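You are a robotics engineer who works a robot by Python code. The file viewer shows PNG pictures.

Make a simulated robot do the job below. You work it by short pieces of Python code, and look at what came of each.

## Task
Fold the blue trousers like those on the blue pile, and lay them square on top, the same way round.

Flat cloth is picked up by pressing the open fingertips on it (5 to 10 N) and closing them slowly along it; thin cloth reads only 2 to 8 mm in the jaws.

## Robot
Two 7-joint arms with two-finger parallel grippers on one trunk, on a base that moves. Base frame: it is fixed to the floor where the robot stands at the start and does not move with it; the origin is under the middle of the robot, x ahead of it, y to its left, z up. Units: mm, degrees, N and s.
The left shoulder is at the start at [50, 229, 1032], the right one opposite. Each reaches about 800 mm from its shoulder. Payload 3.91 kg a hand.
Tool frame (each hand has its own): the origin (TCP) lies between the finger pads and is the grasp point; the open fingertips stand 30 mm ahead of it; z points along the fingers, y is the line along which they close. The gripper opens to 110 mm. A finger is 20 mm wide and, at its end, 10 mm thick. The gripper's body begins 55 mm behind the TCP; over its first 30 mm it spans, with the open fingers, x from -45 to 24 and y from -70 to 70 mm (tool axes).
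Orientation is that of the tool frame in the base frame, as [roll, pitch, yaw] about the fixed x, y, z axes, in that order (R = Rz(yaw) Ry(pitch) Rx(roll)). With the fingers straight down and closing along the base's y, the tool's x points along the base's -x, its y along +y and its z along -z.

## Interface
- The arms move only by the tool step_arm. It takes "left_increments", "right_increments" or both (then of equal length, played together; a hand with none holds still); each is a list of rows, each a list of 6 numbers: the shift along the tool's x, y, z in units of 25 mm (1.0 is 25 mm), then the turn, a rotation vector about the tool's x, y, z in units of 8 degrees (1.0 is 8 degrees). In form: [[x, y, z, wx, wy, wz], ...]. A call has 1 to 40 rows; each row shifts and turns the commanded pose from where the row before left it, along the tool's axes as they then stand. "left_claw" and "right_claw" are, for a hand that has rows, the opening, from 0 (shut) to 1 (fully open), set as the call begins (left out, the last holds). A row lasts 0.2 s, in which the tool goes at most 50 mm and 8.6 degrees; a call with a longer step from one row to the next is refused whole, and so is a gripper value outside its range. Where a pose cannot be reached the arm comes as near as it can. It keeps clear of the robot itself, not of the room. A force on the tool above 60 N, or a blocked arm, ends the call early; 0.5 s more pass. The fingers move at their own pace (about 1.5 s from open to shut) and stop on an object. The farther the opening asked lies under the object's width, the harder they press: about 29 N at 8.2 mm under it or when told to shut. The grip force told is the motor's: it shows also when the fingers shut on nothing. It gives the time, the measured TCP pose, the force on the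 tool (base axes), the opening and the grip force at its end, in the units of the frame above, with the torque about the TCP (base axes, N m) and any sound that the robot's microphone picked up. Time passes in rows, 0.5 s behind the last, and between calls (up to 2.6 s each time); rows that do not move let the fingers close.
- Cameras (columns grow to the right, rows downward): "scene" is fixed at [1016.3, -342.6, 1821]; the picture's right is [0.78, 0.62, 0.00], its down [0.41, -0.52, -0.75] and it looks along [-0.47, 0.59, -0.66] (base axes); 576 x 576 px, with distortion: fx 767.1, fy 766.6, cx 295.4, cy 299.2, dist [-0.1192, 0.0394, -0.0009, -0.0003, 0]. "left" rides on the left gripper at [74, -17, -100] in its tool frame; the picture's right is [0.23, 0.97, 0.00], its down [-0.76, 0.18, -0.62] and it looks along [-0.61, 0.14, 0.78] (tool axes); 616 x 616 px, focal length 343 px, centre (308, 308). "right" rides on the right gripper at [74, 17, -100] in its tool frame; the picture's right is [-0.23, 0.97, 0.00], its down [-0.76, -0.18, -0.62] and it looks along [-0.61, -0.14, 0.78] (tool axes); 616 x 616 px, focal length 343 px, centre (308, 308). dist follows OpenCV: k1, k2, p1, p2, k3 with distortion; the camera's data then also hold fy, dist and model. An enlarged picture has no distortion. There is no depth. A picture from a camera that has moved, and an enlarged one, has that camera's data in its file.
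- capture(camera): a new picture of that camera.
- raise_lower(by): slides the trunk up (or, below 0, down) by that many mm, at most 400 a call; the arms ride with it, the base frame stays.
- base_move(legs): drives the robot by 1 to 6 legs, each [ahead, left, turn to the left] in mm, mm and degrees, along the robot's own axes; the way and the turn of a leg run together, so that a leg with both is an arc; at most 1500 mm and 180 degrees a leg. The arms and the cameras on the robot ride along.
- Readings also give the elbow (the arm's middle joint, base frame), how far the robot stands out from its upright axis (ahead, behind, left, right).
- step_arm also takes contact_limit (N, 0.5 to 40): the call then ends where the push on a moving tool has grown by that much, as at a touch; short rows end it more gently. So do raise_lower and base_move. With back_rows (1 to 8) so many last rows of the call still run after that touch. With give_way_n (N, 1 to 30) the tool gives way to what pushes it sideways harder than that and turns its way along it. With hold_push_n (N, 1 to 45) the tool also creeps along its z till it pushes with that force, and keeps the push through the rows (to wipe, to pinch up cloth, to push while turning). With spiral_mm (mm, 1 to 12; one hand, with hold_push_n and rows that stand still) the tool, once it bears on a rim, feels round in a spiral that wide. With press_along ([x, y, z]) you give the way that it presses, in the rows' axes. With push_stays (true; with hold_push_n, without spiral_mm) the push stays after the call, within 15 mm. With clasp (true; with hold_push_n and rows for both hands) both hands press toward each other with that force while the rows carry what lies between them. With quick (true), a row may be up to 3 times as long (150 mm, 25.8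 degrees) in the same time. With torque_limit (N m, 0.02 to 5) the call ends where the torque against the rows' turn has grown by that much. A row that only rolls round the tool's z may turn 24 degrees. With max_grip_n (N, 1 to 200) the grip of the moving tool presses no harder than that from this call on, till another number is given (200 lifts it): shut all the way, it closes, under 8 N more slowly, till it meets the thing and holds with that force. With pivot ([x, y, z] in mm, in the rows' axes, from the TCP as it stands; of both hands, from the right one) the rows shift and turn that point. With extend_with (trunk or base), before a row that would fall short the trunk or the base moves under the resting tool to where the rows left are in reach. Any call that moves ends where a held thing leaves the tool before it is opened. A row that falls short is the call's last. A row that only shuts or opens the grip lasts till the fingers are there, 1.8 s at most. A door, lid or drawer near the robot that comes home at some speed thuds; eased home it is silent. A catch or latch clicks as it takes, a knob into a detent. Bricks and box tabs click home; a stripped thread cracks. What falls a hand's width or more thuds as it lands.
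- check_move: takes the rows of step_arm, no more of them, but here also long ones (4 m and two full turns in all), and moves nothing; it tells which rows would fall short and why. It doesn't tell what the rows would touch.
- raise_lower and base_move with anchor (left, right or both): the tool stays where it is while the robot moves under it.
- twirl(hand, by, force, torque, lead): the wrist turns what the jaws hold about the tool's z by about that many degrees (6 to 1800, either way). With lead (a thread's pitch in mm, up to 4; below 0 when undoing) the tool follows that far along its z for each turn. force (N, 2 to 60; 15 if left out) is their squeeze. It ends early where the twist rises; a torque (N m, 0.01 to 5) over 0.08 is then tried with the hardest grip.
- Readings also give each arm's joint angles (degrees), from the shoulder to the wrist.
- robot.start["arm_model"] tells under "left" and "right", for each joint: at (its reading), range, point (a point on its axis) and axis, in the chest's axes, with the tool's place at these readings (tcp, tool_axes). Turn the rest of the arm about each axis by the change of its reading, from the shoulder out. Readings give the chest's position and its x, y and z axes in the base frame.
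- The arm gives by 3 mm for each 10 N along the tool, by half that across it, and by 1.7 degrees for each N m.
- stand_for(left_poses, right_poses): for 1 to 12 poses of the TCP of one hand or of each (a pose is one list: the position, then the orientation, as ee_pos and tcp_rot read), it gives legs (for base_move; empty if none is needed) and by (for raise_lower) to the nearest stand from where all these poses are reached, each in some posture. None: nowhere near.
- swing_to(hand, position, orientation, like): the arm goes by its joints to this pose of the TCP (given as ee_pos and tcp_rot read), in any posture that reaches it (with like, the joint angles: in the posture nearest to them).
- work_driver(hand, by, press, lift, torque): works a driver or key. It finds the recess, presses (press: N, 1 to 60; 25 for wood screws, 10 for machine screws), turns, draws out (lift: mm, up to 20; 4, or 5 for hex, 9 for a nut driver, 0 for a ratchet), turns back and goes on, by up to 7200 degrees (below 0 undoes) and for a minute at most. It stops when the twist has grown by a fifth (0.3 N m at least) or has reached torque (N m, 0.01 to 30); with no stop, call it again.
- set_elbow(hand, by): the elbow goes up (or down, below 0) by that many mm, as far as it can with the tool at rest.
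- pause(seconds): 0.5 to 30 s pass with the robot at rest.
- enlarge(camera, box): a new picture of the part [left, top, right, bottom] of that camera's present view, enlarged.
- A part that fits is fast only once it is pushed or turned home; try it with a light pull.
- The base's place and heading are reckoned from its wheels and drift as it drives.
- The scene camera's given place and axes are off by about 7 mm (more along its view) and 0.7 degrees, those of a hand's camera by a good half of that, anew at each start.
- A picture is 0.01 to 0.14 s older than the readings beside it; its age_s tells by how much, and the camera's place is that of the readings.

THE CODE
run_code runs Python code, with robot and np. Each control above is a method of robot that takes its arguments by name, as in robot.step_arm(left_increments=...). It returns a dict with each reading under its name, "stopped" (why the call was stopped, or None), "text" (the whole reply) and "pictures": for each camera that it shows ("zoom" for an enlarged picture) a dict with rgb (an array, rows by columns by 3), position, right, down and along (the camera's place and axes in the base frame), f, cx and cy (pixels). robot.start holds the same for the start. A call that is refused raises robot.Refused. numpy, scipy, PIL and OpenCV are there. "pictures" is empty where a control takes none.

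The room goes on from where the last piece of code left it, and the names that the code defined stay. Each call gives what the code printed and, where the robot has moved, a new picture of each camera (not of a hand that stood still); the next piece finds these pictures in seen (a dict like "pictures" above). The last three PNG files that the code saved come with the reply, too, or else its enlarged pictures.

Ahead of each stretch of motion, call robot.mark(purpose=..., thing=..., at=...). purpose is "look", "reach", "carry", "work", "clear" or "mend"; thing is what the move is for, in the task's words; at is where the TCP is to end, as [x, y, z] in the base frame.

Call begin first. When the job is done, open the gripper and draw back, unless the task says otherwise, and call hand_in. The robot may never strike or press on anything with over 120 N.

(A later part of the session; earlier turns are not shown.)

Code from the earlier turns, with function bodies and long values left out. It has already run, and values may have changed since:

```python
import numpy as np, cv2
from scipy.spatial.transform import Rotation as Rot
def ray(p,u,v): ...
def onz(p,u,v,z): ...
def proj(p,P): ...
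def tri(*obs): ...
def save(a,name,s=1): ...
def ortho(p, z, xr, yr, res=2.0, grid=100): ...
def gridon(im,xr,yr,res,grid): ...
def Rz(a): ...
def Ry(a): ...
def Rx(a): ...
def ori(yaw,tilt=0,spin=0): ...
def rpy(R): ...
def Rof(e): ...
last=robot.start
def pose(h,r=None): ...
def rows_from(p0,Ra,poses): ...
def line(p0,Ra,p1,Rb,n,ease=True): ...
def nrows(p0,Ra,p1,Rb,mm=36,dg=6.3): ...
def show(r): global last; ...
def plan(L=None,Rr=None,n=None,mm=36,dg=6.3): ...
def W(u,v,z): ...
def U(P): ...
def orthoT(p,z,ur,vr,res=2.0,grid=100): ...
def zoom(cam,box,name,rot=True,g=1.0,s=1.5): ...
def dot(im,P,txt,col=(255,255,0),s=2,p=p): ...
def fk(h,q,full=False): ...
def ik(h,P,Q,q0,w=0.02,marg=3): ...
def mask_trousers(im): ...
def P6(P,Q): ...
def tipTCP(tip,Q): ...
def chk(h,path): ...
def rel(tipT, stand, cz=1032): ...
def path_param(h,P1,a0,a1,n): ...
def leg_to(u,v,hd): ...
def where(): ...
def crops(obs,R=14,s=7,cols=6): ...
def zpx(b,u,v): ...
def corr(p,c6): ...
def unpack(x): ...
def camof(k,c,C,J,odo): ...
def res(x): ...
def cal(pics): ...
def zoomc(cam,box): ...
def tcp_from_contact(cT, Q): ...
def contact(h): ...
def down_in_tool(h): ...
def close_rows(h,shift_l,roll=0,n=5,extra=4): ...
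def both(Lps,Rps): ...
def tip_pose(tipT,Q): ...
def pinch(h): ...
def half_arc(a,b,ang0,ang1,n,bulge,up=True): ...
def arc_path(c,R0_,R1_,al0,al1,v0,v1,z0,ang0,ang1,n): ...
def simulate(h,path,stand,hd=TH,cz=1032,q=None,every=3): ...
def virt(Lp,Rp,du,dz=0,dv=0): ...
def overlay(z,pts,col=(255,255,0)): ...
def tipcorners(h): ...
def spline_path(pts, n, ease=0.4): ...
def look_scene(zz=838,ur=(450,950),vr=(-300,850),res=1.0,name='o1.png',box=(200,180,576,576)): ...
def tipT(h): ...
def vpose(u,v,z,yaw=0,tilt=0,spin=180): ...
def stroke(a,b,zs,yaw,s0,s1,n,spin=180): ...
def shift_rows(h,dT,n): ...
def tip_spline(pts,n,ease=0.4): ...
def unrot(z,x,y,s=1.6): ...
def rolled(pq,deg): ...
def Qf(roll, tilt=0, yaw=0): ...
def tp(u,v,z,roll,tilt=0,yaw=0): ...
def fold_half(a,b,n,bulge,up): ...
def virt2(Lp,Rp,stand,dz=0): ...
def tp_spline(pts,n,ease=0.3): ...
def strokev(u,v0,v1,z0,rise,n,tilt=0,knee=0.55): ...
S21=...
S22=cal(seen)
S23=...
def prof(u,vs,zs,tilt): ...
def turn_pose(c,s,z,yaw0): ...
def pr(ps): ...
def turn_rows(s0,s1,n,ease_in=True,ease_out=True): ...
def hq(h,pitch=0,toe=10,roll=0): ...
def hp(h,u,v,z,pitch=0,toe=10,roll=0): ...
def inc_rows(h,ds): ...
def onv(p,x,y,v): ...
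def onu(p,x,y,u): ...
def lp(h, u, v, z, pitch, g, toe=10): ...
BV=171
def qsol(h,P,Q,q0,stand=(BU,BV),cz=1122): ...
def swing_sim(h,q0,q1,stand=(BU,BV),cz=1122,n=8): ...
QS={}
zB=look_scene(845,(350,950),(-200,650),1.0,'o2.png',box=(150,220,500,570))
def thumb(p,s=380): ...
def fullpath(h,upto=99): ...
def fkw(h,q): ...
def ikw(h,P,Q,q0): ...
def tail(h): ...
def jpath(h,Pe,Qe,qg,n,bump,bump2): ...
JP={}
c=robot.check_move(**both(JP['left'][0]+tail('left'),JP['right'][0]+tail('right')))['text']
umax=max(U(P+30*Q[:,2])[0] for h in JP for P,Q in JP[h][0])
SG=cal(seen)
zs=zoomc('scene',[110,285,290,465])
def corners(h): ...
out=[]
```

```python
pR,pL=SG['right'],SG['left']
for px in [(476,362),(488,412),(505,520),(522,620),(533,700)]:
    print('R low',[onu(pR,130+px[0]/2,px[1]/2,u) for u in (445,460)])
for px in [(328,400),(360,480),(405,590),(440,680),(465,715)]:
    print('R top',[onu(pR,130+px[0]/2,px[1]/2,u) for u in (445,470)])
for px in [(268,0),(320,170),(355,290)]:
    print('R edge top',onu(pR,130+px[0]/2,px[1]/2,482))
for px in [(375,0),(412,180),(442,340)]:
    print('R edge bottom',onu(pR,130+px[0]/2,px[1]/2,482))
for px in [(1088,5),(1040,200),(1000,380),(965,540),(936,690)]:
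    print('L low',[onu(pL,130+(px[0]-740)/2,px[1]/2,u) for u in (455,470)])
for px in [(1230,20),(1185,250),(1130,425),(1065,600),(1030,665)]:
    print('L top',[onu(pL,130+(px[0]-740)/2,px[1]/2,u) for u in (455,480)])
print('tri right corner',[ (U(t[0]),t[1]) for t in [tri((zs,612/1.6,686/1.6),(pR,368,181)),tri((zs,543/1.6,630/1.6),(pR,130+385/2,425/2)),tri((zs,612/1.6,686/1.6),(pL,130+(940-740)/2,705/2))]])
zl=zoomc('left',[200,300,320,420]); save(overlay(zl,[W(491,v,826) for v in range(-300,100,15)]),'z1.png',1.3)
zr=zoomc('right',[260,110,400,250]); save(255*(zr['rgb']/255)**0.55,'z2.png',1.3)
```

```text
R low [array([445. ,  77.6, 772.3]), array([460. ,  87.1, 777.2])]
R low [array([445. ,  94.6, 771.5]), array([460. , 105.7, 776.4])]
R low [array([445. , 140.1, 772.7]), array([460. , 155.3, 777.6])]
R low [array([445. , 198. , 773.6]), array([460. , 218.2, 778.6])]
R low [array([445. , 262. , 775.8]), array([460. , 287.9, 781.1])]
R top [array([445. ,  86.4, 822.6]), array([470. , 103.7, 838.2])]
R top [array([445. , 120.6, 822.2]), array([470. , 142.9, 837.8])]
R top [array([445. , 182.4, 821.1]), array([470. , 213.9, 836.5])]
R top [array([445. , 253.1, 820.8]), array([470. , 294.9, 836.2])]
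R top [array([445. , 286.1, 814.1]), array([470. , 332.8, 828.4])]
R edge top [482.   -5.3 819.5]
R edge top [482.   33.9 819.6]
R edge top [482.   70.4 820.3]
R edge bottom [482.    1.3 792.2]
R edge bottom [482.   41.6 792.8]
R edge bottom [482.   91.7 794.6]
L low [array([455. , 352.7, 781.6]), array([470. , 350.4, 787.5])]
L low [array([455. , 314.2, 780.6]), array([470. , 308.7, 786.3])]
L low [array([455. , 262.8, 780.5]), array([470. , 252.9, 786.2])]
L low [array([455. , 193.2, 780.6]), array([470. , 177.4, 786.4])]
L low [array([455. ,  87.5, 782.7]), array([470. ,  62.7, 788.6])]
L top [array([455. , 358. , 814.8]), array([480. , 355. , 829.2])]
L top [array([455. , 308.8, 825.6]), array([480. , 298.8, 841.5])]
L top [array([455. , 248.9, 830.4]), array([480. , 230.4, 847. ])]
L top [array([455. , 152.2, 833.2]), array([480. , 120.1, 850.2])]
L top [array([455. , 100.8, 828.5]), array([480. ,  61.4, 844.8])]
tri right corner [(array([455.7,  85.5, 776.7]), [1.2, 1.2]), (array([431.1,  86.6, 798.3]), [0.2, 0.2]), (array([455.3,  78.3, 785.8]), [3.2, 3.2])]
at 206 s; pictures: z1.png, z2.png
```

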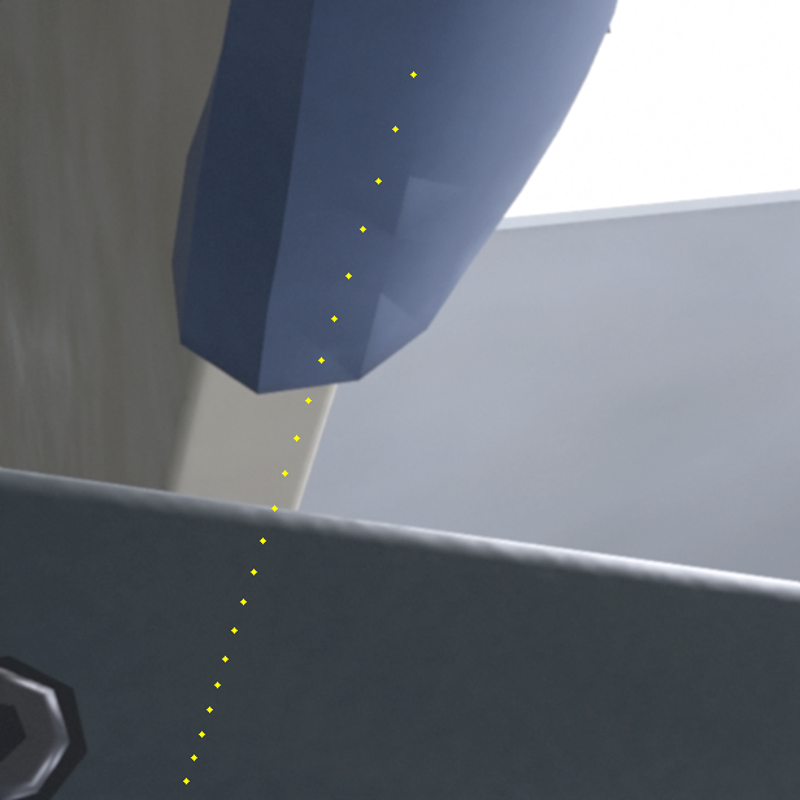

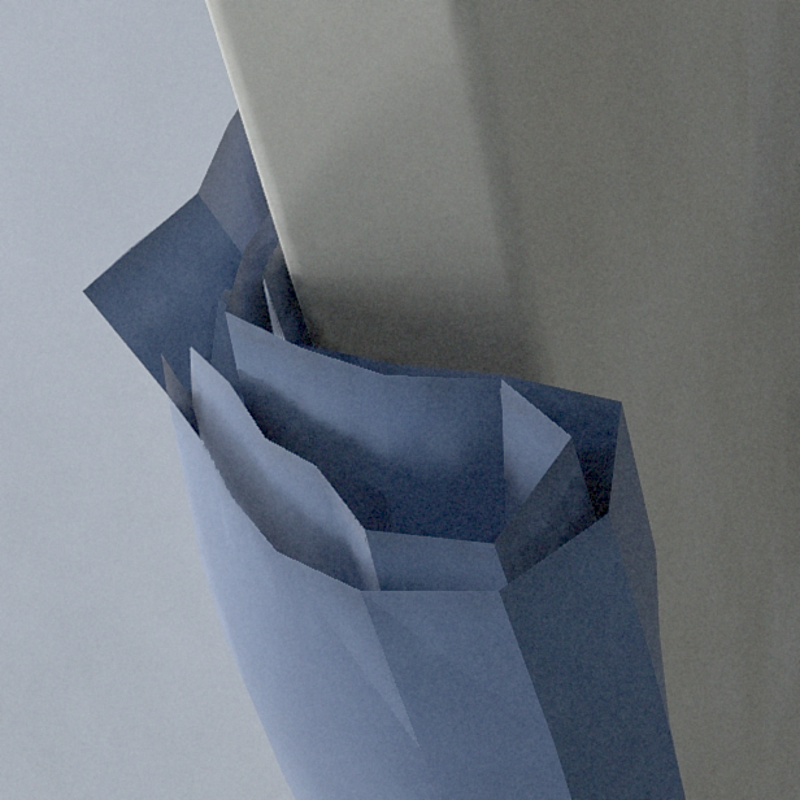

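```python
OFF={'left':np.array([7,0,8.]),'right':np.zeros(3)}; GV={'left':250,'right':105}
def lp_now(h):
    P,Q=pose(h); up=Q[:,1]*np.sign(Q[2,1]); g=last[h+'_finger_gap']
    return U(P+30*Q[:,2]-up*g/2), -np.degrees(np.arcsin(Q[2,2]))
def lp_spline(h,pts,n,g,ease=0.4):
    from scipy.interpolate import PchipInterpolator
    A=np.array(pts,float); d=np.r_[0,np.cumsum(np.maximum(np.linalg.norm(np.diff(A[:,:3],axis=0),axis=1),2.5*np.abs(np.diff(A[:,3:],axis=0)).max(1))+1e-6)]
    f=PchipInterpolator(d/d[-1],A); out=[]
    for t in np.arange(1,n+1)/n:
        s=(1-ease)*t+ease*(3*t*t-2*t**3); a=f(s); out.append(lp(h,a[0],a[1],a[2],a[3],g,a[4]))
    return out
PP={}
for h in ('left','right'):
    c,pt=lp_now(h); o=OFF[h]; vv=GV[h]; print(h,c,pt)
    pts=[(*c,pt,12),(430+o[0],vv+(c[1]-vv)*0.3,752+o[2],-27,10.5),(463+o[0],vv,766+o[2],-30,10),(470+o[0],vv,785+o[2],-30,10),(470+o[0],vv,804+o[2],-28,10)]
    PP[h]=lp_spline(h,pts,12,last[h+'_finger_gap'])
kw=both(PP['left'],PP['right']); print(robot.check_move(**kw)['text'])
robot.mark(purpose='reach',thing='fold of the blue trousers',at=[float(x) for x in PP['left'][-1][0]])
r=robot.step_arm(**kw); show(r); where(); print(lp_now('left'),lp_now('right'))
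zs=zoomc('scene',[150,280,330,460]); save(overlay(zs,corners('left')+corners('right')),'z1.png',1.6)
```

```text
left [386.2 281.3 741.1] -21.89985967663942
right [385.5  66.4 741.1] -21.899859676639426
every row is in reach
stopped: None t 209.1
left [316.0, 391.6, 832.7] [61.6, 0.0, 99.9] F [1.2, -0.4, 0.5] gap 79.0 gf 0.5 
    q [22.8, 17.8, -57.8, 71.5, -114.0, -56.8, 50.7] el [-109.1, 467.1, 852.1]
right [364.5, 240.2, 825.3] [-62.1, 0.2, -59.4] F [-1.0, 0.3, -0.1] gap 77.8 gf 0.1 
    q [30.9, 19.2, -74.7, 70.4, -99.0, -67.2, 45.6] el [140.2, -102.2, 871.1]
base [-167.1, 117.6, 20.7] chest [-165.1, 117.5, 1124.6] out [590.0, 300.0, 380.0, 380.0]
  * left joints allow a turn about the tool's z of [240.0, -120.0]
  * right joints allow a turn about the tool's z of [120.0, -220.0]
base T [-115.6  168.5] 0.3
left tcp T [432.7 256.9 832.7] tip T [458.6 252.1 847. ]
right tcp T [425.4  98.1 825.3] tip T [451.5 102.7 839.3]
(array([477.1, 248.7, 812.2]), np.float64(-28.40000000000001)) (array([469.4, 106.1, 805. ]), np.float64(-27.899815179491426))
at 209 s; pictures: scene, right, left, z1.png
```

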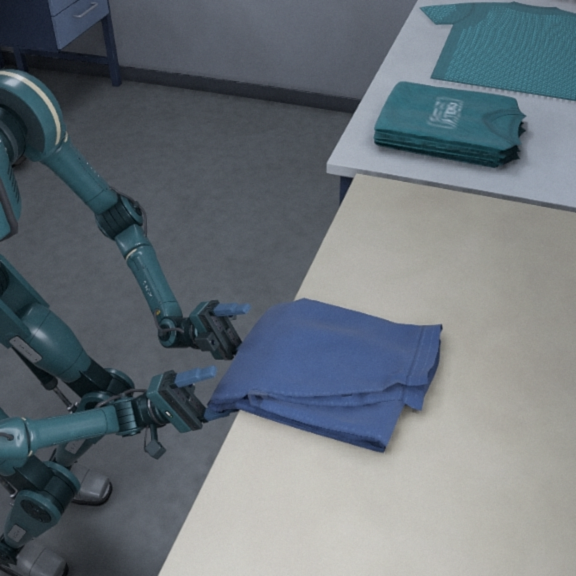

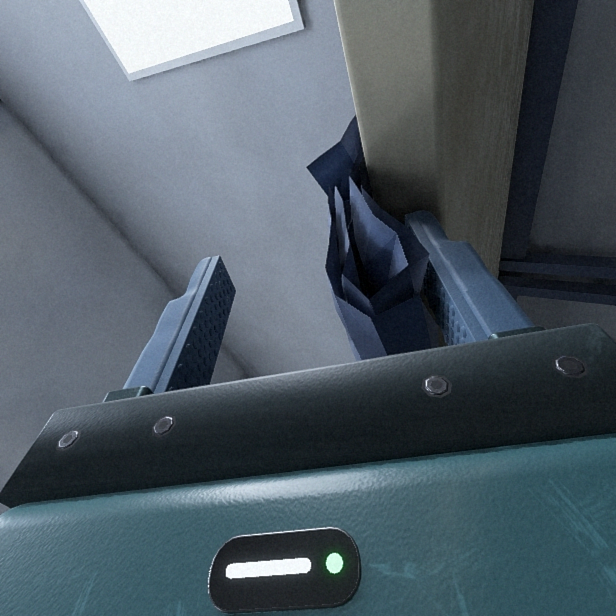

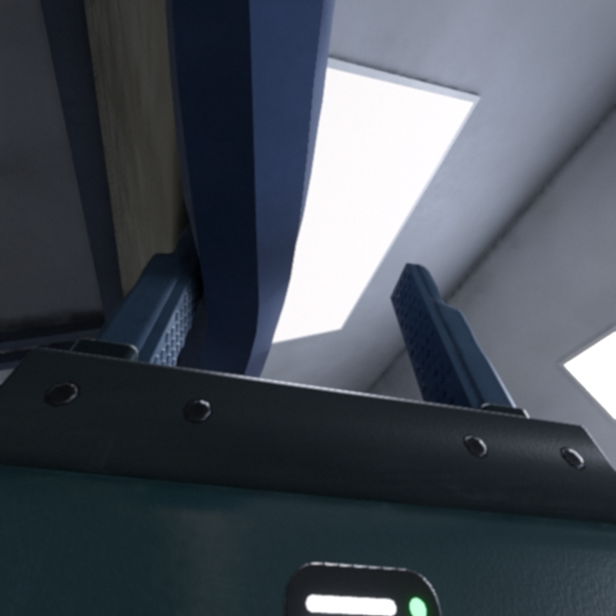

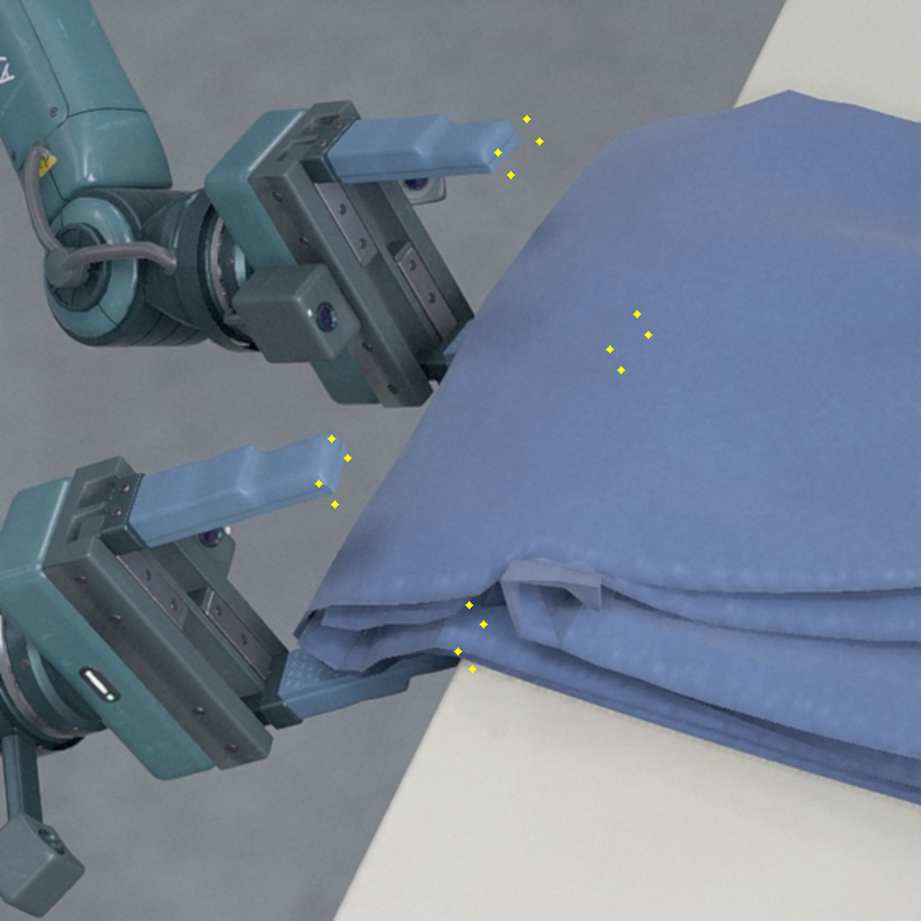

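```python
PP={}
for h in ('left','right'):
    c,pt=lp_now(h); o=OFF[h]; vv=GV[h]
    pts=[(*c,pt,10),(472+o[0],vv,822+o[2],-17,10),(475+o[0],vv,835+o[2],-5,10),(488+o[0],vv,837+o[2],1,10)]
    PP[h]=lp_spline(h,pts,10,last[h+'_finger_gap'])
kw=both(PP['left'],PP['right']); print(robot.check_move(**kw)['text'])
robot.mark(purpose='reach',thing='fold of the blue trousers',at=[float(x) for x in PP['left'][-1][0]])
r=robot.step_arm(**kw); show(r); where(); print(lp_now('left'),lp_now('right'))
zs=zoomc('scene',[170,270,350,450]); save(overlay(zs,corners('left')+corners('right')),'z1.png',1.6)
```

```text
every row is in reach
stopped: None t 212.1
left [347.7, 402.6, 884.8] [91.3, -0.4, 100.5] F [0.7, -1.2, 0.0] gap 79.1 gf 0.2 
    q [21.3, 19.5, -42.9, 98.0, -44.3, -35.4, -19.9] el [-117.0, 476.8, 853.1]
right [395.9, 253.3, 876.4] [-90.9, -0.1, -59.8] F [-1.3, 0.1, -0.2] gap 77.8 gf 0.2 
    q [33.9, 26.3, -63.7, 96.9, -46.9, -48.8, -1.4] el [161.0, -133.8, 891.9]
base [-167.1, 117.6, 20.7] chest [-165.1, 117.5, 1124.7] out [610.0, 300.0, 390.0, 420.0]
  * left joints allow a turn about the tool's z of [220.0, -90.0]
  * right joints allow a turn about the tool's z of [150.0, -220.0]
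base T [-115.6  168.5] 0.3
left tcp T [466.2 256.2 884.8] tip T [495.8 251.  884.1]
right tcp T [459.4  99.4 876.4] tip T [488.9 104.5 875.9]
(array([494.9, 251.4, 844.6]), np.float64(1.299968314479754)) (array([488.3, 104.3, 837. ]), np.float64(0.8999986291092202))
at 212 s; pictures: scene, right, left, z1.png
```

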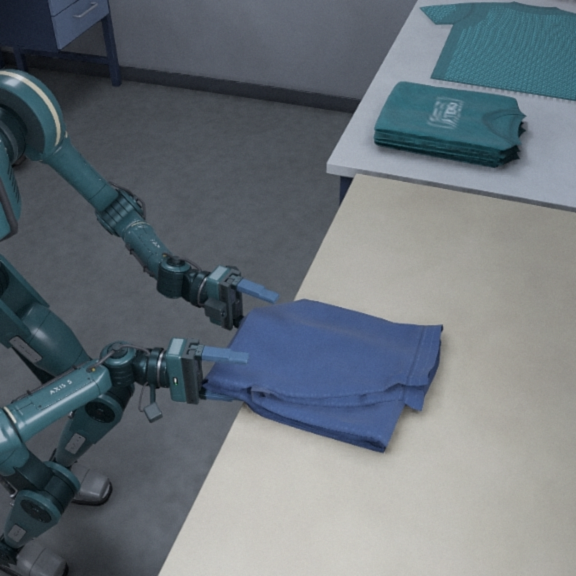

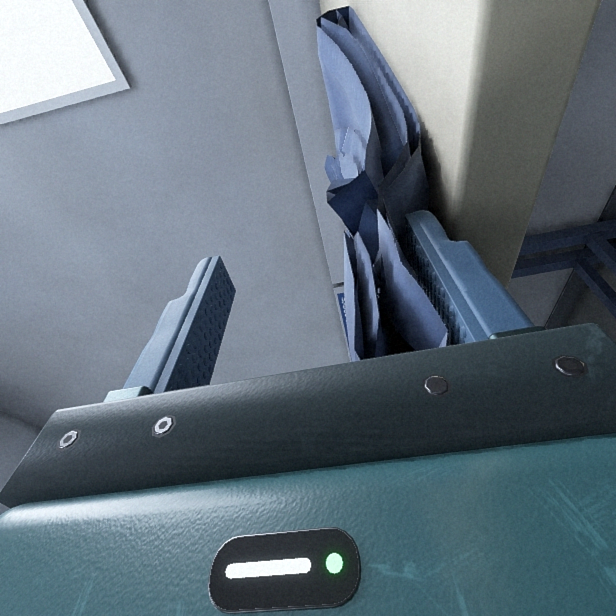

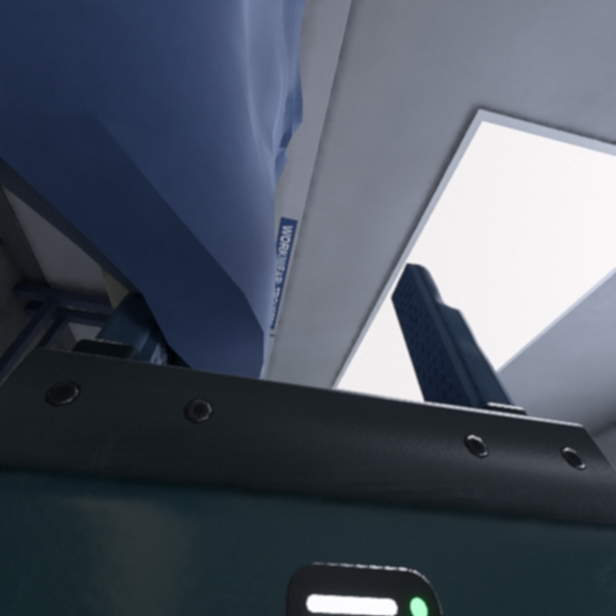

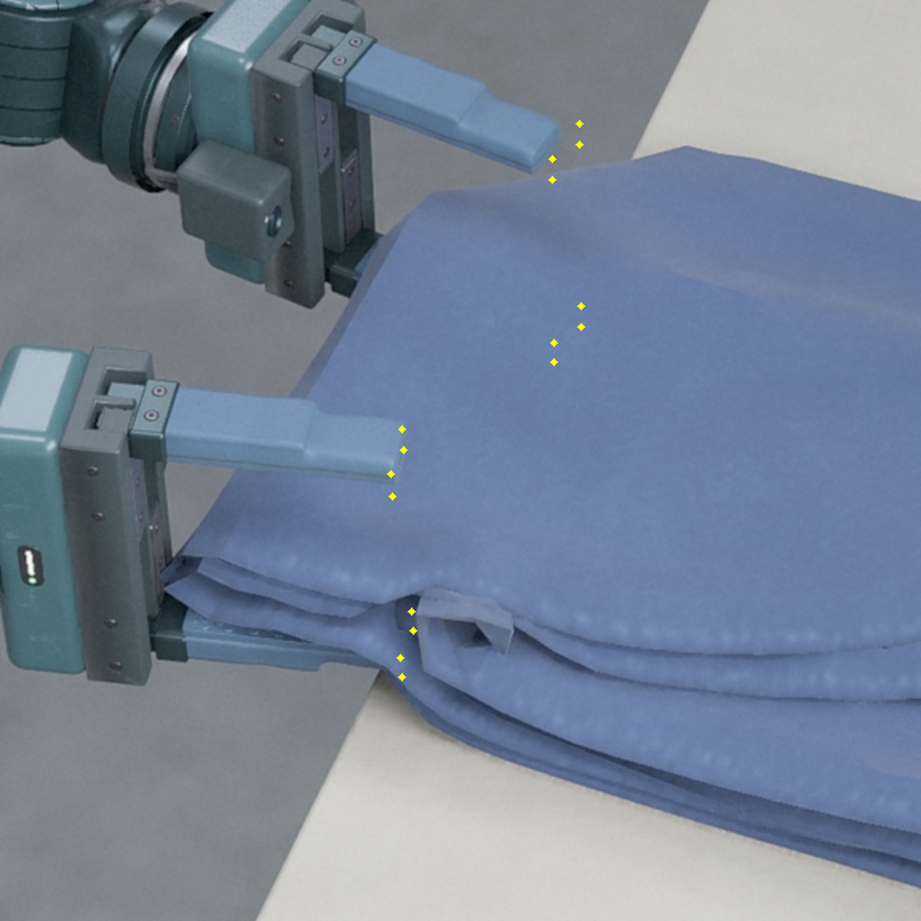

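```python
zr=zoomc('right',[290,160,500,370]); save(255*(zr['rgb']/255)**0.55,'z2.png',1.5)
zs2=zoomc('scene',[195,360,285,450]); save(255*(zs2['rgb']/255)**0.5,'z1.png',1.6)
for px in [(415,210),(360,290),(300,395),(235,470),(170,570)]:
    print(U(onz(zs,px[0]/1.6,px[1]/1.6,862)))
```

```text
[429.7 273.6 862. ]
[425.7 228.9 862. ]
[424.6 174.4 862. ]
[416.8 135.  862. ]
[413.6  87.  862. ]
at 212 s; pictures: z2.png, z1.png
```

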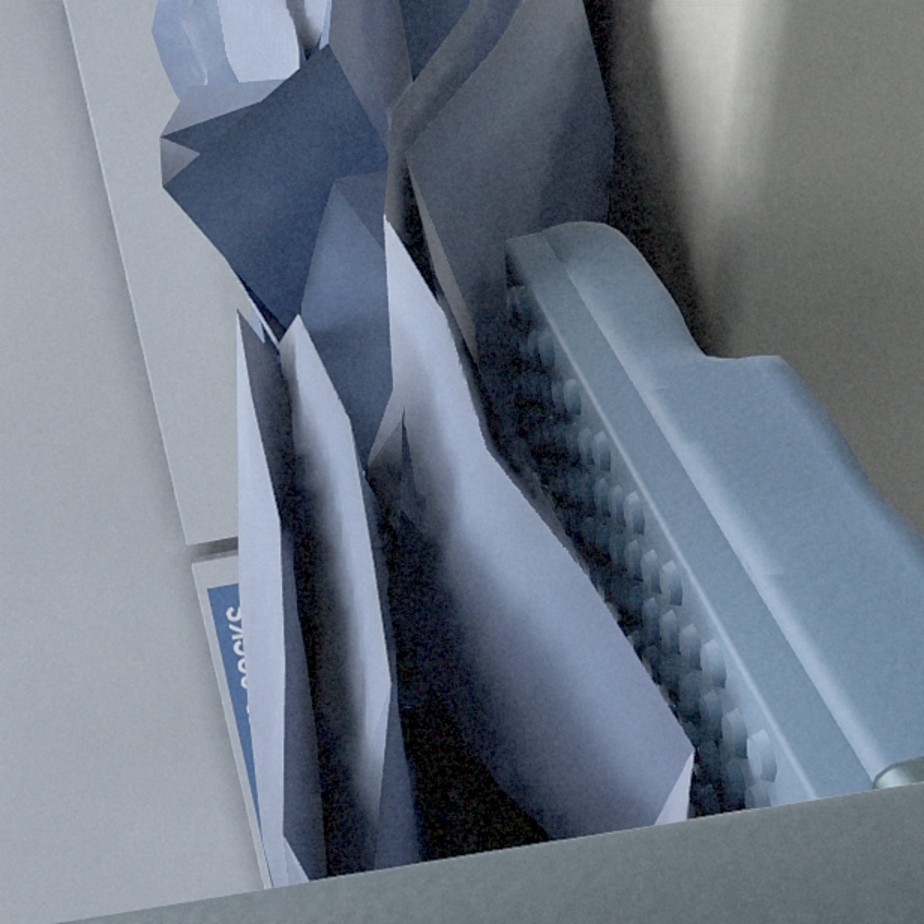

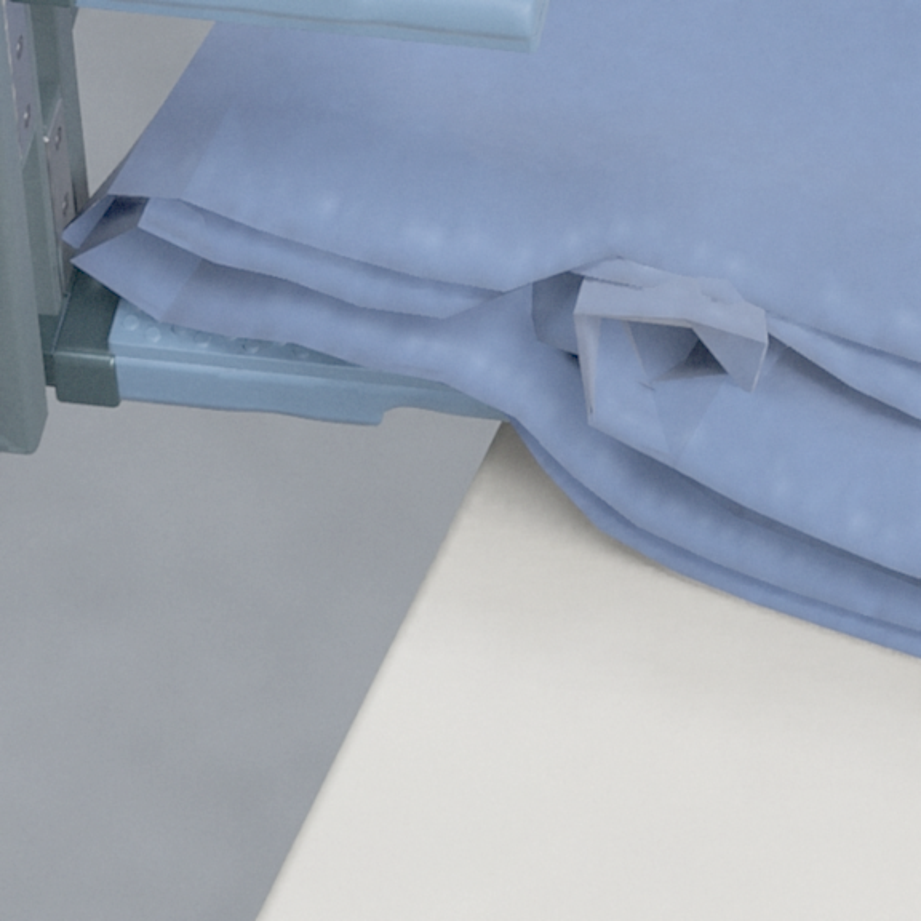

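```python
ims=[]
for k in ['S14','S15','S16','S17','S18','S19','S20','S21','S22','S23']:
    S=globals()[k]
    print(k,list(S.keys()) if 'rgb' not in S else 'single')
    p=S if 'rgb' in S else S.get('scene')
    if p is None: continue
    t=(255*(p['rgb'][200:576,200:576]/255)**0.7).astype(np.uint8).copy(); cv2.putText(t,k,(5,20),0,0.7,(255,255,0),2); ims.append(t)
while len(ims)%4: ims.append(np.zeros_like(ims[0]))
save(np.vstack([np.hstack(ims[i:i+4]) for i in range(0,len(ims),4)]),'m.png')
```

```text
S14 ['left', 'right', 'scene']
S15 ['left', 'right', 'scene']
S16 ['left', 'right', 'scene']
S17 ['scene', 'right', 'left']
S18 single
S19 ['scene', 'right', 'left']
S20 ['left', 'right', 'scene']
S21 ['left', 'right', 'scene']
S22 ['scene', 'right', 'left']
S23 ['left', 'right', 'scene']
at 212 s; pictures: m.png
```

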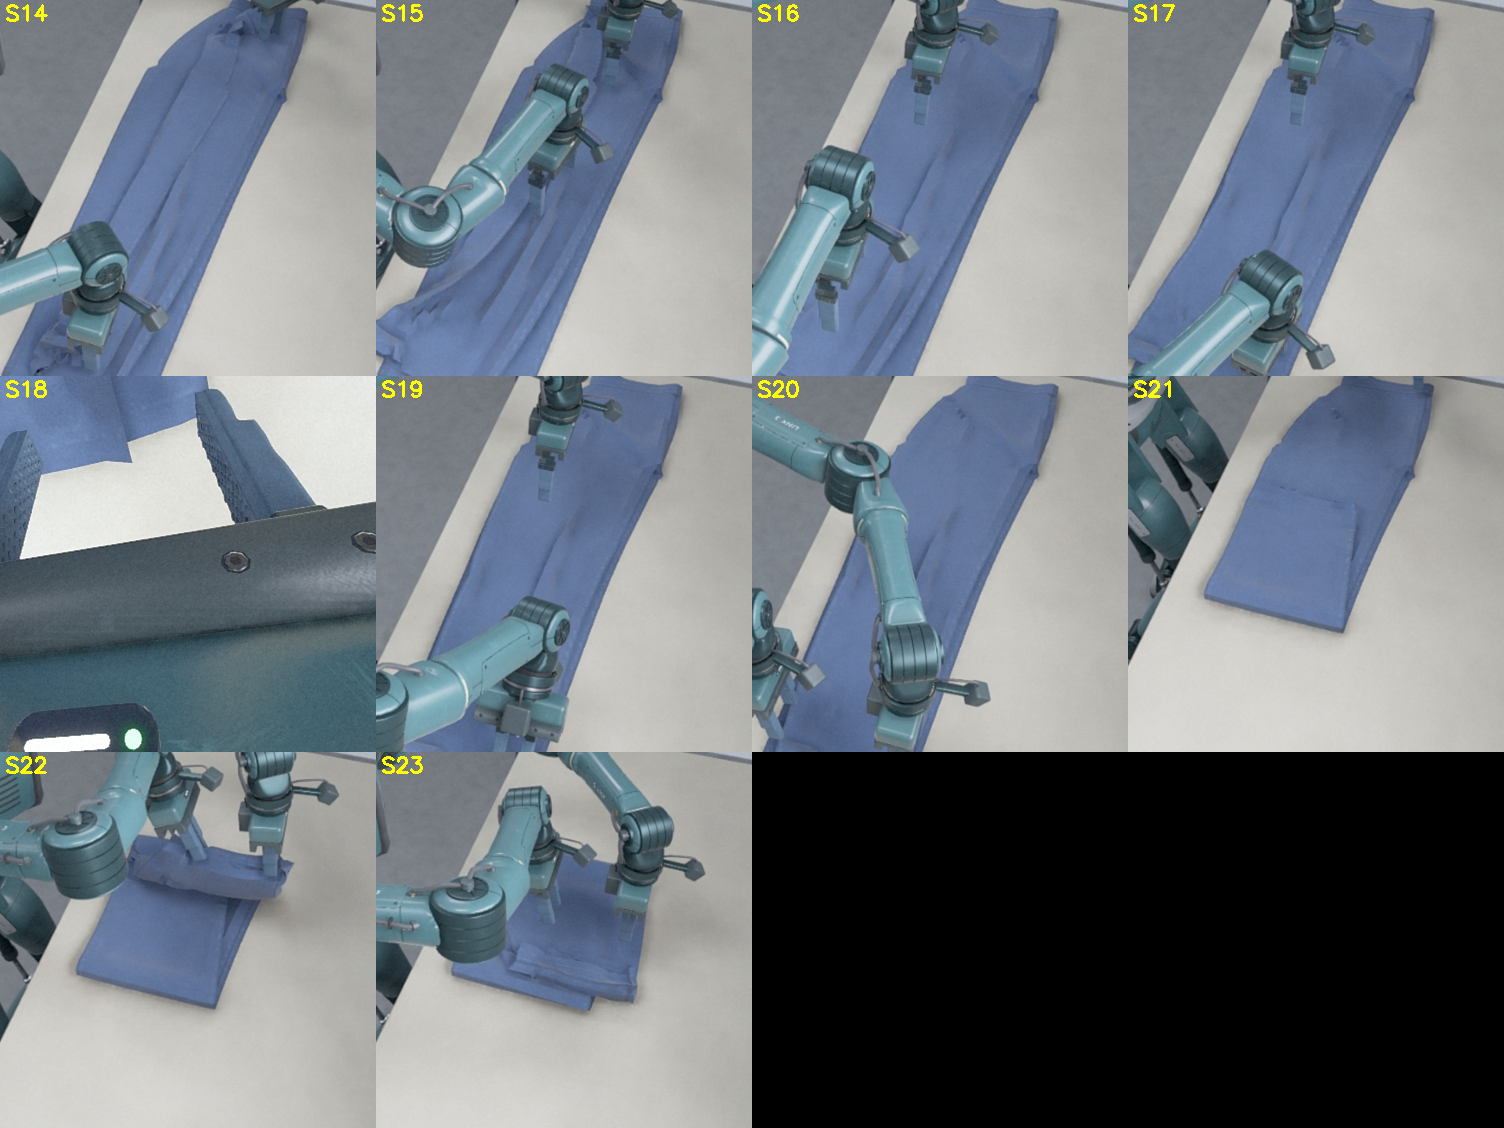

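```python
def g(im,ga=0.6): return (255*(im/255)**ga).astype(np.uint8)
save(np.vstack([np.hstack([g(S22['left']['rgb']),g(S22['right']['rgb'])]),np.hstack([g(S23['left']['rgb']),g(S23['right']['rgb'])])]),'m.png')
save(np.hstack([cv2.resize(g(S[ 'scene']['rgb'][270:470,260:460]),None,fx=3,fy=3,interpolation=cv2.INTER_CUBIC) for S in (S21,S22,S23)]),'m2.png')
# contrast-stretched top view
o=orthoT(zB,845,(430,800),(30,380),0.4,0).astype(float).sum(2)
lo,hi=np.percentile(o[200:800,150:600],[1,99.5]); save(np.repeat(np.clip((o-lo)/(hi-lo),0,1)[...,None]*255,3,2),'m3.png')
```

```text
at 212 s; pictures: m.png, m2.png, m3.png
```

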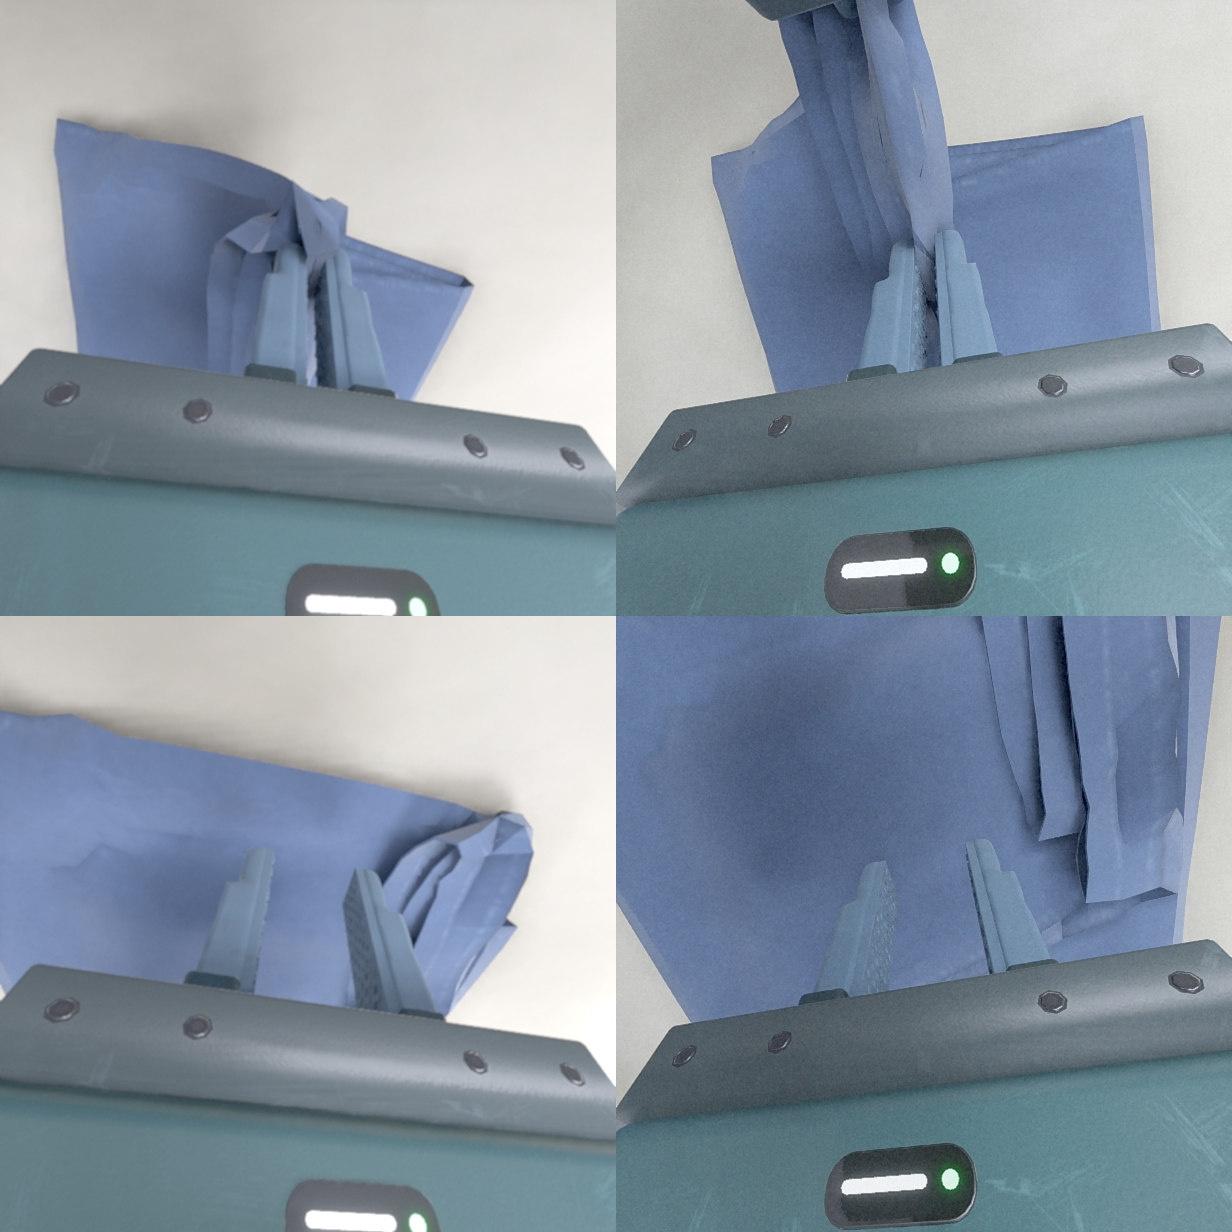

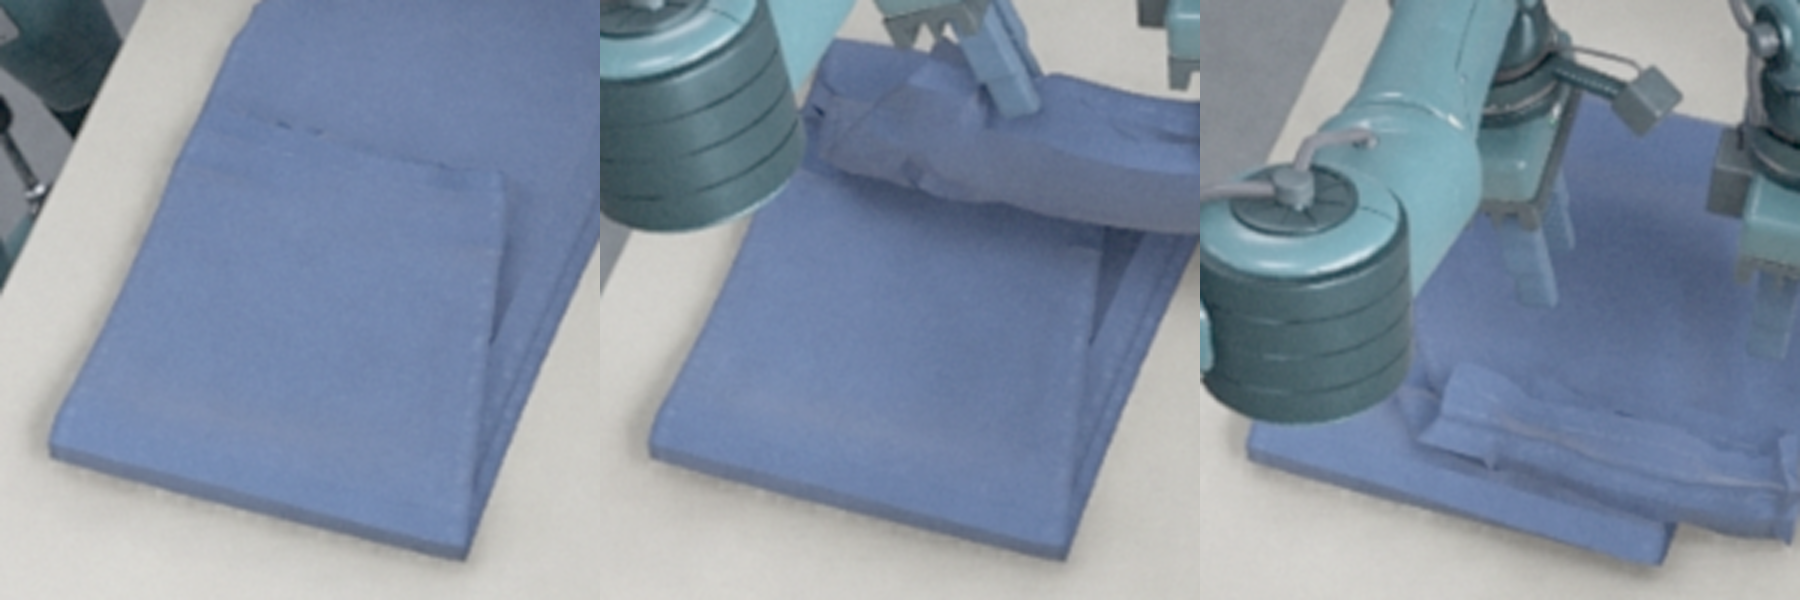

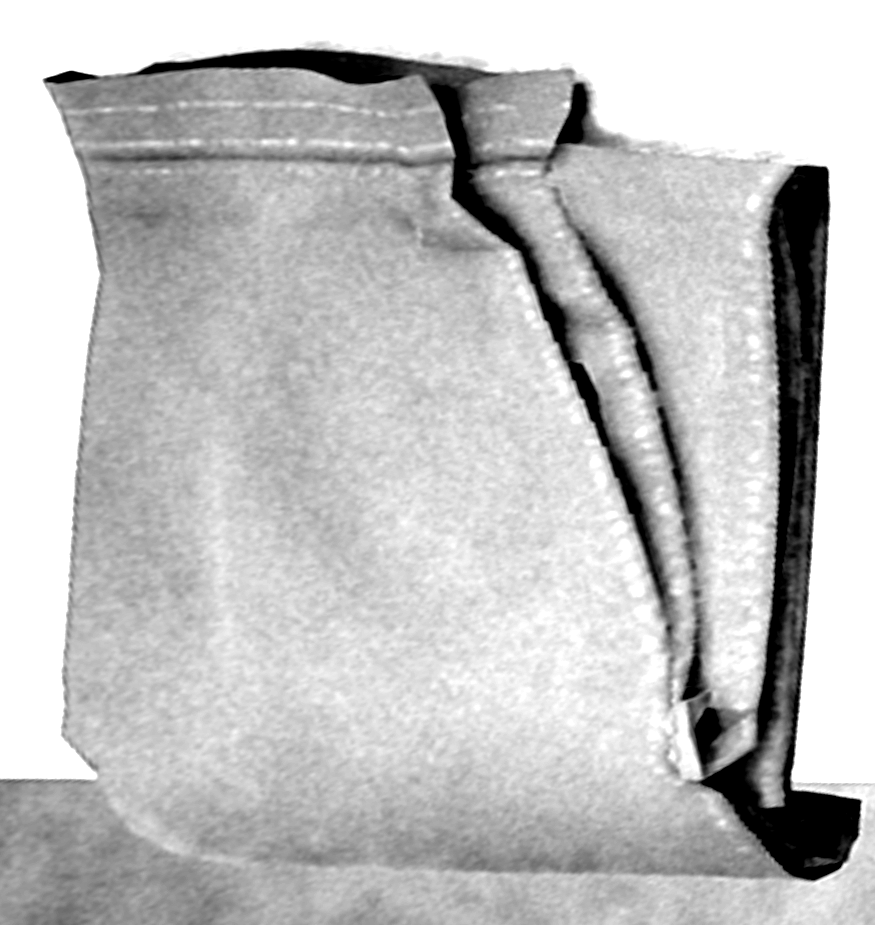

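```python
def cam_at(h,pos,rot):
    p=cal(robot.capture(camera=h)['pictures'])[h]; P,Q=pose(h); P2=np.array(pos,float); Q2=Rof(rot); M=Q2@Q.T
    q=dict(p); q['position']=P2+M@(np.array(p['position'])-P)
    for k in('right','down','along'): q[k]=M@np.array(p[k])
    return q
c1_=cam_at('left',[511.4,532.1,898.0],[180,0.1,-69.6])
for px in [(30,120),(75,160),(100,205),(250,323),(440,353),(540,165),(580,165),(555,237),(512,237),(515,262)]:
    print(px,U(onz(c1_,*px,843)),U(onz(c1_,*px,853)))
c2_=cam_at('left',[512.2,531.2,871.0],[180,0,-69.4])
for px in [(70,185),(105,245),(200,205),(250,228),(445,250),(520,265),(200,360),(440,388)]:
    print(px,U(onz(c2_,*px,840)))
o=orthoT(S23['left'],845,(650,900),(0,450),0.5,50); save(g(o),'m.png')
o=orthoT(S21['scene'],838,(500,900),(0,450),0.5,50); save(g(o),'m2.png')
```

```text
(30, 120) [783. 296. 843.] [776.4 292.7 853. ]
(75, 160) [768.7 308.1 843. ] [763.1 304.  853. ]
(100, 205) [761.4 326.4 843. ] [756.3 321.1 853. ]
(250, 323) [686.6 382.7 843. ] [686.4 373.7 853. ]
(440, 353) [566.1 382.  843. ] [573.9 373.  853. ]
(540, 165) [576.7 267.  843. ] [583.8 265.6 853. ]
(580, 165) [560.  263.2 843. ] [568.2 262.1 853. ]
(555, 237) [548.1 295.1 843. ] [557.1 291.9 853. ]
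(512, 237) [568.7 299.7 843. ] [576.3 296.2 853. ]
(515, 262) [558.9 312.  843. ] [567.2 307.6 853. ]
(70, 185) [759.2 307.2 840. ]
(105, 245) [750.  330.4 840. ]
(200, 205) [712.4 304.4 840. ]
(250, 228) [692.5 309.6 840. ]
(445, 250) [611.5 301.4 840. ]
(520, 265) [576.2 301.  840. ]
(200, 360) [709.5 392.3 840. ]
(440, 388) [571.6 386.  840. ]
at 212 s; pictures: m.png, m2.png
```

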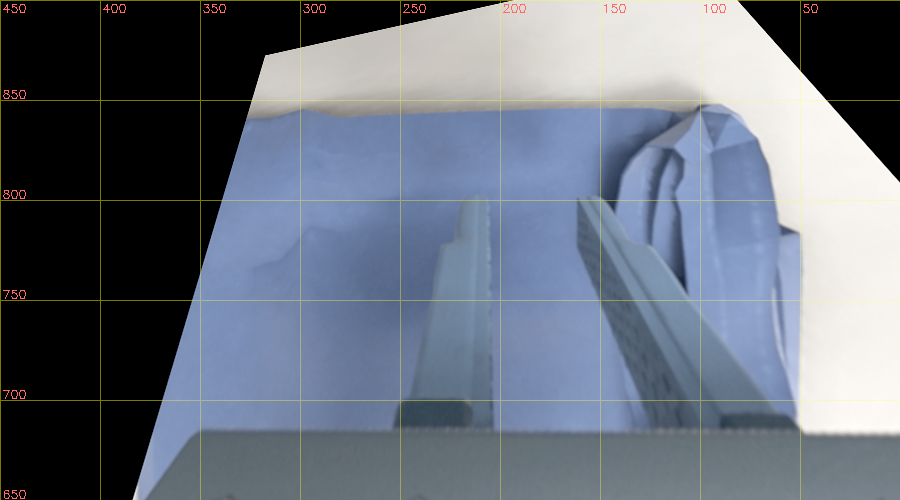

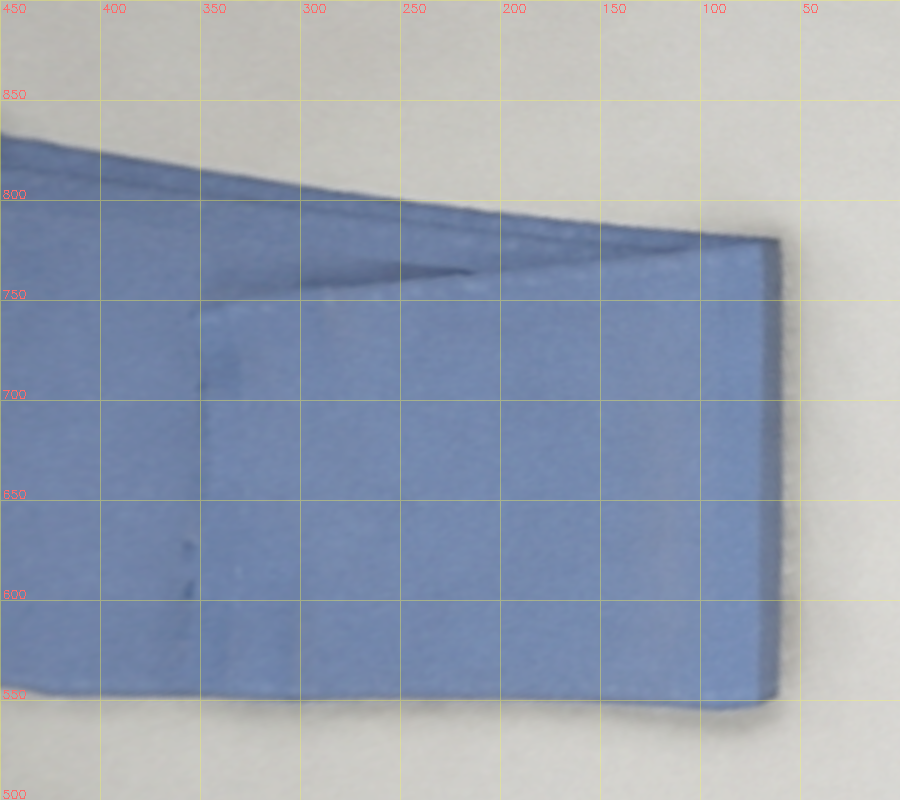

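```python
for nm,px,zz in [('A',(590,420),848),('E',(680,455),842),('B',(575,315),868),('C',(765,335),868),('D',(755,390),858),('hem edge',(900,570),841),('bottom edge',(900,650),829),('2nd waist edge',(900,410),848),('top edge',(900,355),856),('top edge at curl',(620,258),872)]:
    print(nm,U(onz(zs2,px[0]/1.6,px[1]/1.6,zz)))
for a,b in [((590,420),(385,150)),((575,315),(162,185)),((680,455),(330,45)),((765,335),(162,135)),((765,335),(180,88)),((755,390),(300,80))]:
    t=tri((zs2,a[0]/1.6,a[1]/1.6),(zr,b[0]/1.5,b[1]/1.5)); print(a,b,U(t[0]),t[1])
for bu in (-20,10):
    Rp=[lp('right',528,105,834,12,78),lp('right',440,85,838,10,78),hp('right',450,60,930,35),hp('right',520,70,920,70,5),hp('right',580,76,880,88,0),hp('right',580,76,840,88,0),hp('right',480,80,840,88,0),hp('right',470,80,900,70,0),hp('right',440,90,880,30,5),lp('right',430,105,830,0,78),lp('right',528,105,838,5,78)]
    Lp=[lp('left',545,250,842,12,79)]*len(Rp)
    print(bu,virt2(Lp,Rp,(bu,168,0)))
    simulate('right',Rp,(bu,168),cz=1124,every=1)
```

```text
A [503.1  83.5 848. ]
E [517.6  85.7 842. ]
B [499.9  87.8 868. ]
C [530.6  93.1 868. ]
D [529.7  89.7 858. ]
hem edge [559.2  74.6 841. ]
bottom edge [561.1  68.2 829. ]
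2nd waist edge [550.5 100.7 848. ]
top edge [549.1 105.4 856. ]
top edge at curl [504.   98.2 872. ]
(590, 420) (385, 150) [500.9  88.4 844.8] [2.0, 2.0]
(575, 315) (162, 185) [499.8  88.1 867. ] [0.4, 0.4]
(680, 455) (330, 45) [517.7  85.4 846.4] [2.7, 2.7]
(765, 335) (162, 135) [528.6  97.6 865. ] [1.8, 1.8]
(765, 335) (180, 88) [529.7  95.5 863.8] [0.8, 0.8]
(755, 390) (300, 80) [527.3  95.8 850.5] [0.1, 0.1]
-20 every row is in reach
right 0 [ 34.7  30.3 -66.2 110.2 -28.5 -59.5 -14.4] 0.0 0.0 el [ 194.3 -201.6  900.9] wr [324.1  69.1 917.9]
right 1 [ 24.7  38.1 -69.2 126.2 -39.6 -66.7 -12. ] 0.0 0.0 el [ 143.3 -237.6  894.8] wr [233.3  48.6 914.7]
right 2 [ 42.2  38.9 -56.6 135.7  12.5 -88.5 -30.4] 0.0 0.0 el [ 207.2 -242.8  944.8] wr [ 272.5   28.7 1056.2]
right 3 [  59.    19.6  -47.5   97.3   43.7 -107.6  -43.7] 0.0 0.0 el [ 291.5 -151.   982.5] wr [ 445.1   63.4 1126.8]
right 4 [  69.2    5.8  -47.8   54.9   47.3 -105.1  -55.6] 0.0 0.0 el [ 324.5  -77.4 1026.3] wr [ 572.4   76.  1099.9]
right 5 [  65.9    5.7  -49.1   53.4   46.  -100.6  -56.4] 0.0 0.0 el [ 318.3  -76.6 1009.4] wr [ 572.4   76.  1059.9]
right 6 [  53.3   14.9  -48.    87.4   47.8 -112.   -40.4] 0.0 0.0 el [ 281.3 -126.1  953.3] wr [ 472.4   80.  1059.9]
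right 7 [  53.7   20.2  -49.6  107.9   41.  -112.   -32. ] 0.0 0.0 el [ 276.5 -153.6  959.1] wr [ 394.8   80.  1106.8]
right 8 [ 39.   33.2 -70.5 130.8  -8.3 -89.  -19.5] 0.0 0.0 el [ 204.9 -215.   918.5] wr [250.2  73.4 990.1]
right 9 [ 33.8  36.4 -87.9 120.2 -56.  -75.    4.3] 0.0 0.0 el [ 175.8 -229.   907.1] wr [213.3  66.9 869.1]
right 10 [ 44.2  33.4 -81.5 108.9 -38.  -64.    2.6] 0.0 0.0 el [ 220.1 -215.2  932.7] wr [315.5  67.6 896.1]
10 every row is in reach
right 0 [ 31.5  31.6 -66.8 115.5 -31.1 -62.8 -14.8] 0.0 0.0 el [ 209.5 -207.9  894.7] wr [324.1  69.1 917.9]
right 1 [ 21.3  39.  -70.9 130.3 -43.6 -69.5 -12.3] 0.0 0.0 el [ 157.8 -241.4  890.7] wr [233.3  48.6 914.7]
right 2 [ 39.2  38.8 -56.9 141.    9.7 -92.7 -29.6] 1.0 0.1 el [ 228.  -242.2  935.7] wr [ 273.6   29.4 1056.3]
right 3 [  55.5   20.1  -45.7  104.6   42.8 -111.7  -41. ] 0.0 0.0 el [ 311.9 -154.3  967.9] wr [ 445.1   63.5 1126.8]
right 4 [  64.3    8.7  -45.9   67.    46.8 -109.9  -50.8] 0.0 0.0 el [ 344.1  -93.8 1002.7] wr [ 572.4   76.  1099.9]
right 5 [  60.9    9.   -47.4   65.7   45.2 -105.4  -51.6] 0.0 0.0 el [336.2 -94.6 985.8] wr [ 572.4   76.  1059.9]
right 6 [  52.7   18.8  -51.7   95.3   52.3 -112.   -33.9] 0.0 0.0 el [ 305.2 -145.8  953. ] wr [ 472.4   80.  1059.9]
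right 7 [  55.3   23.8  -54.2  114.5   45.5 -112.   -24.7] 0.0 0.0 el [ 305.2 -171.4  968.5] wr [ 394.8   80.  1106.8]
right 8 [ 43.4  34.8 -79.1 135.4  -9.5 -94.1 -13. ] 0.0 0.0 el [ 245.3 -221.7  933.3] wr [250.2  73.4 990.1]
right 9 [ 38.9  36.5 -98.4 123.6 -56.8 -83.8   6.5] 0.0 0.0 el [ 221.7 -229.5  919.1] wr [213.3  66.9 869.1]
right 10 [ 48.7  35.1 -90.5 114.  -38.3 -71.5   6.4] 0.0 0.0 el [ 259.2 -222.9  949. ] wr [315.5  67.6 896.1]
at 212 s; pictures: scene
```

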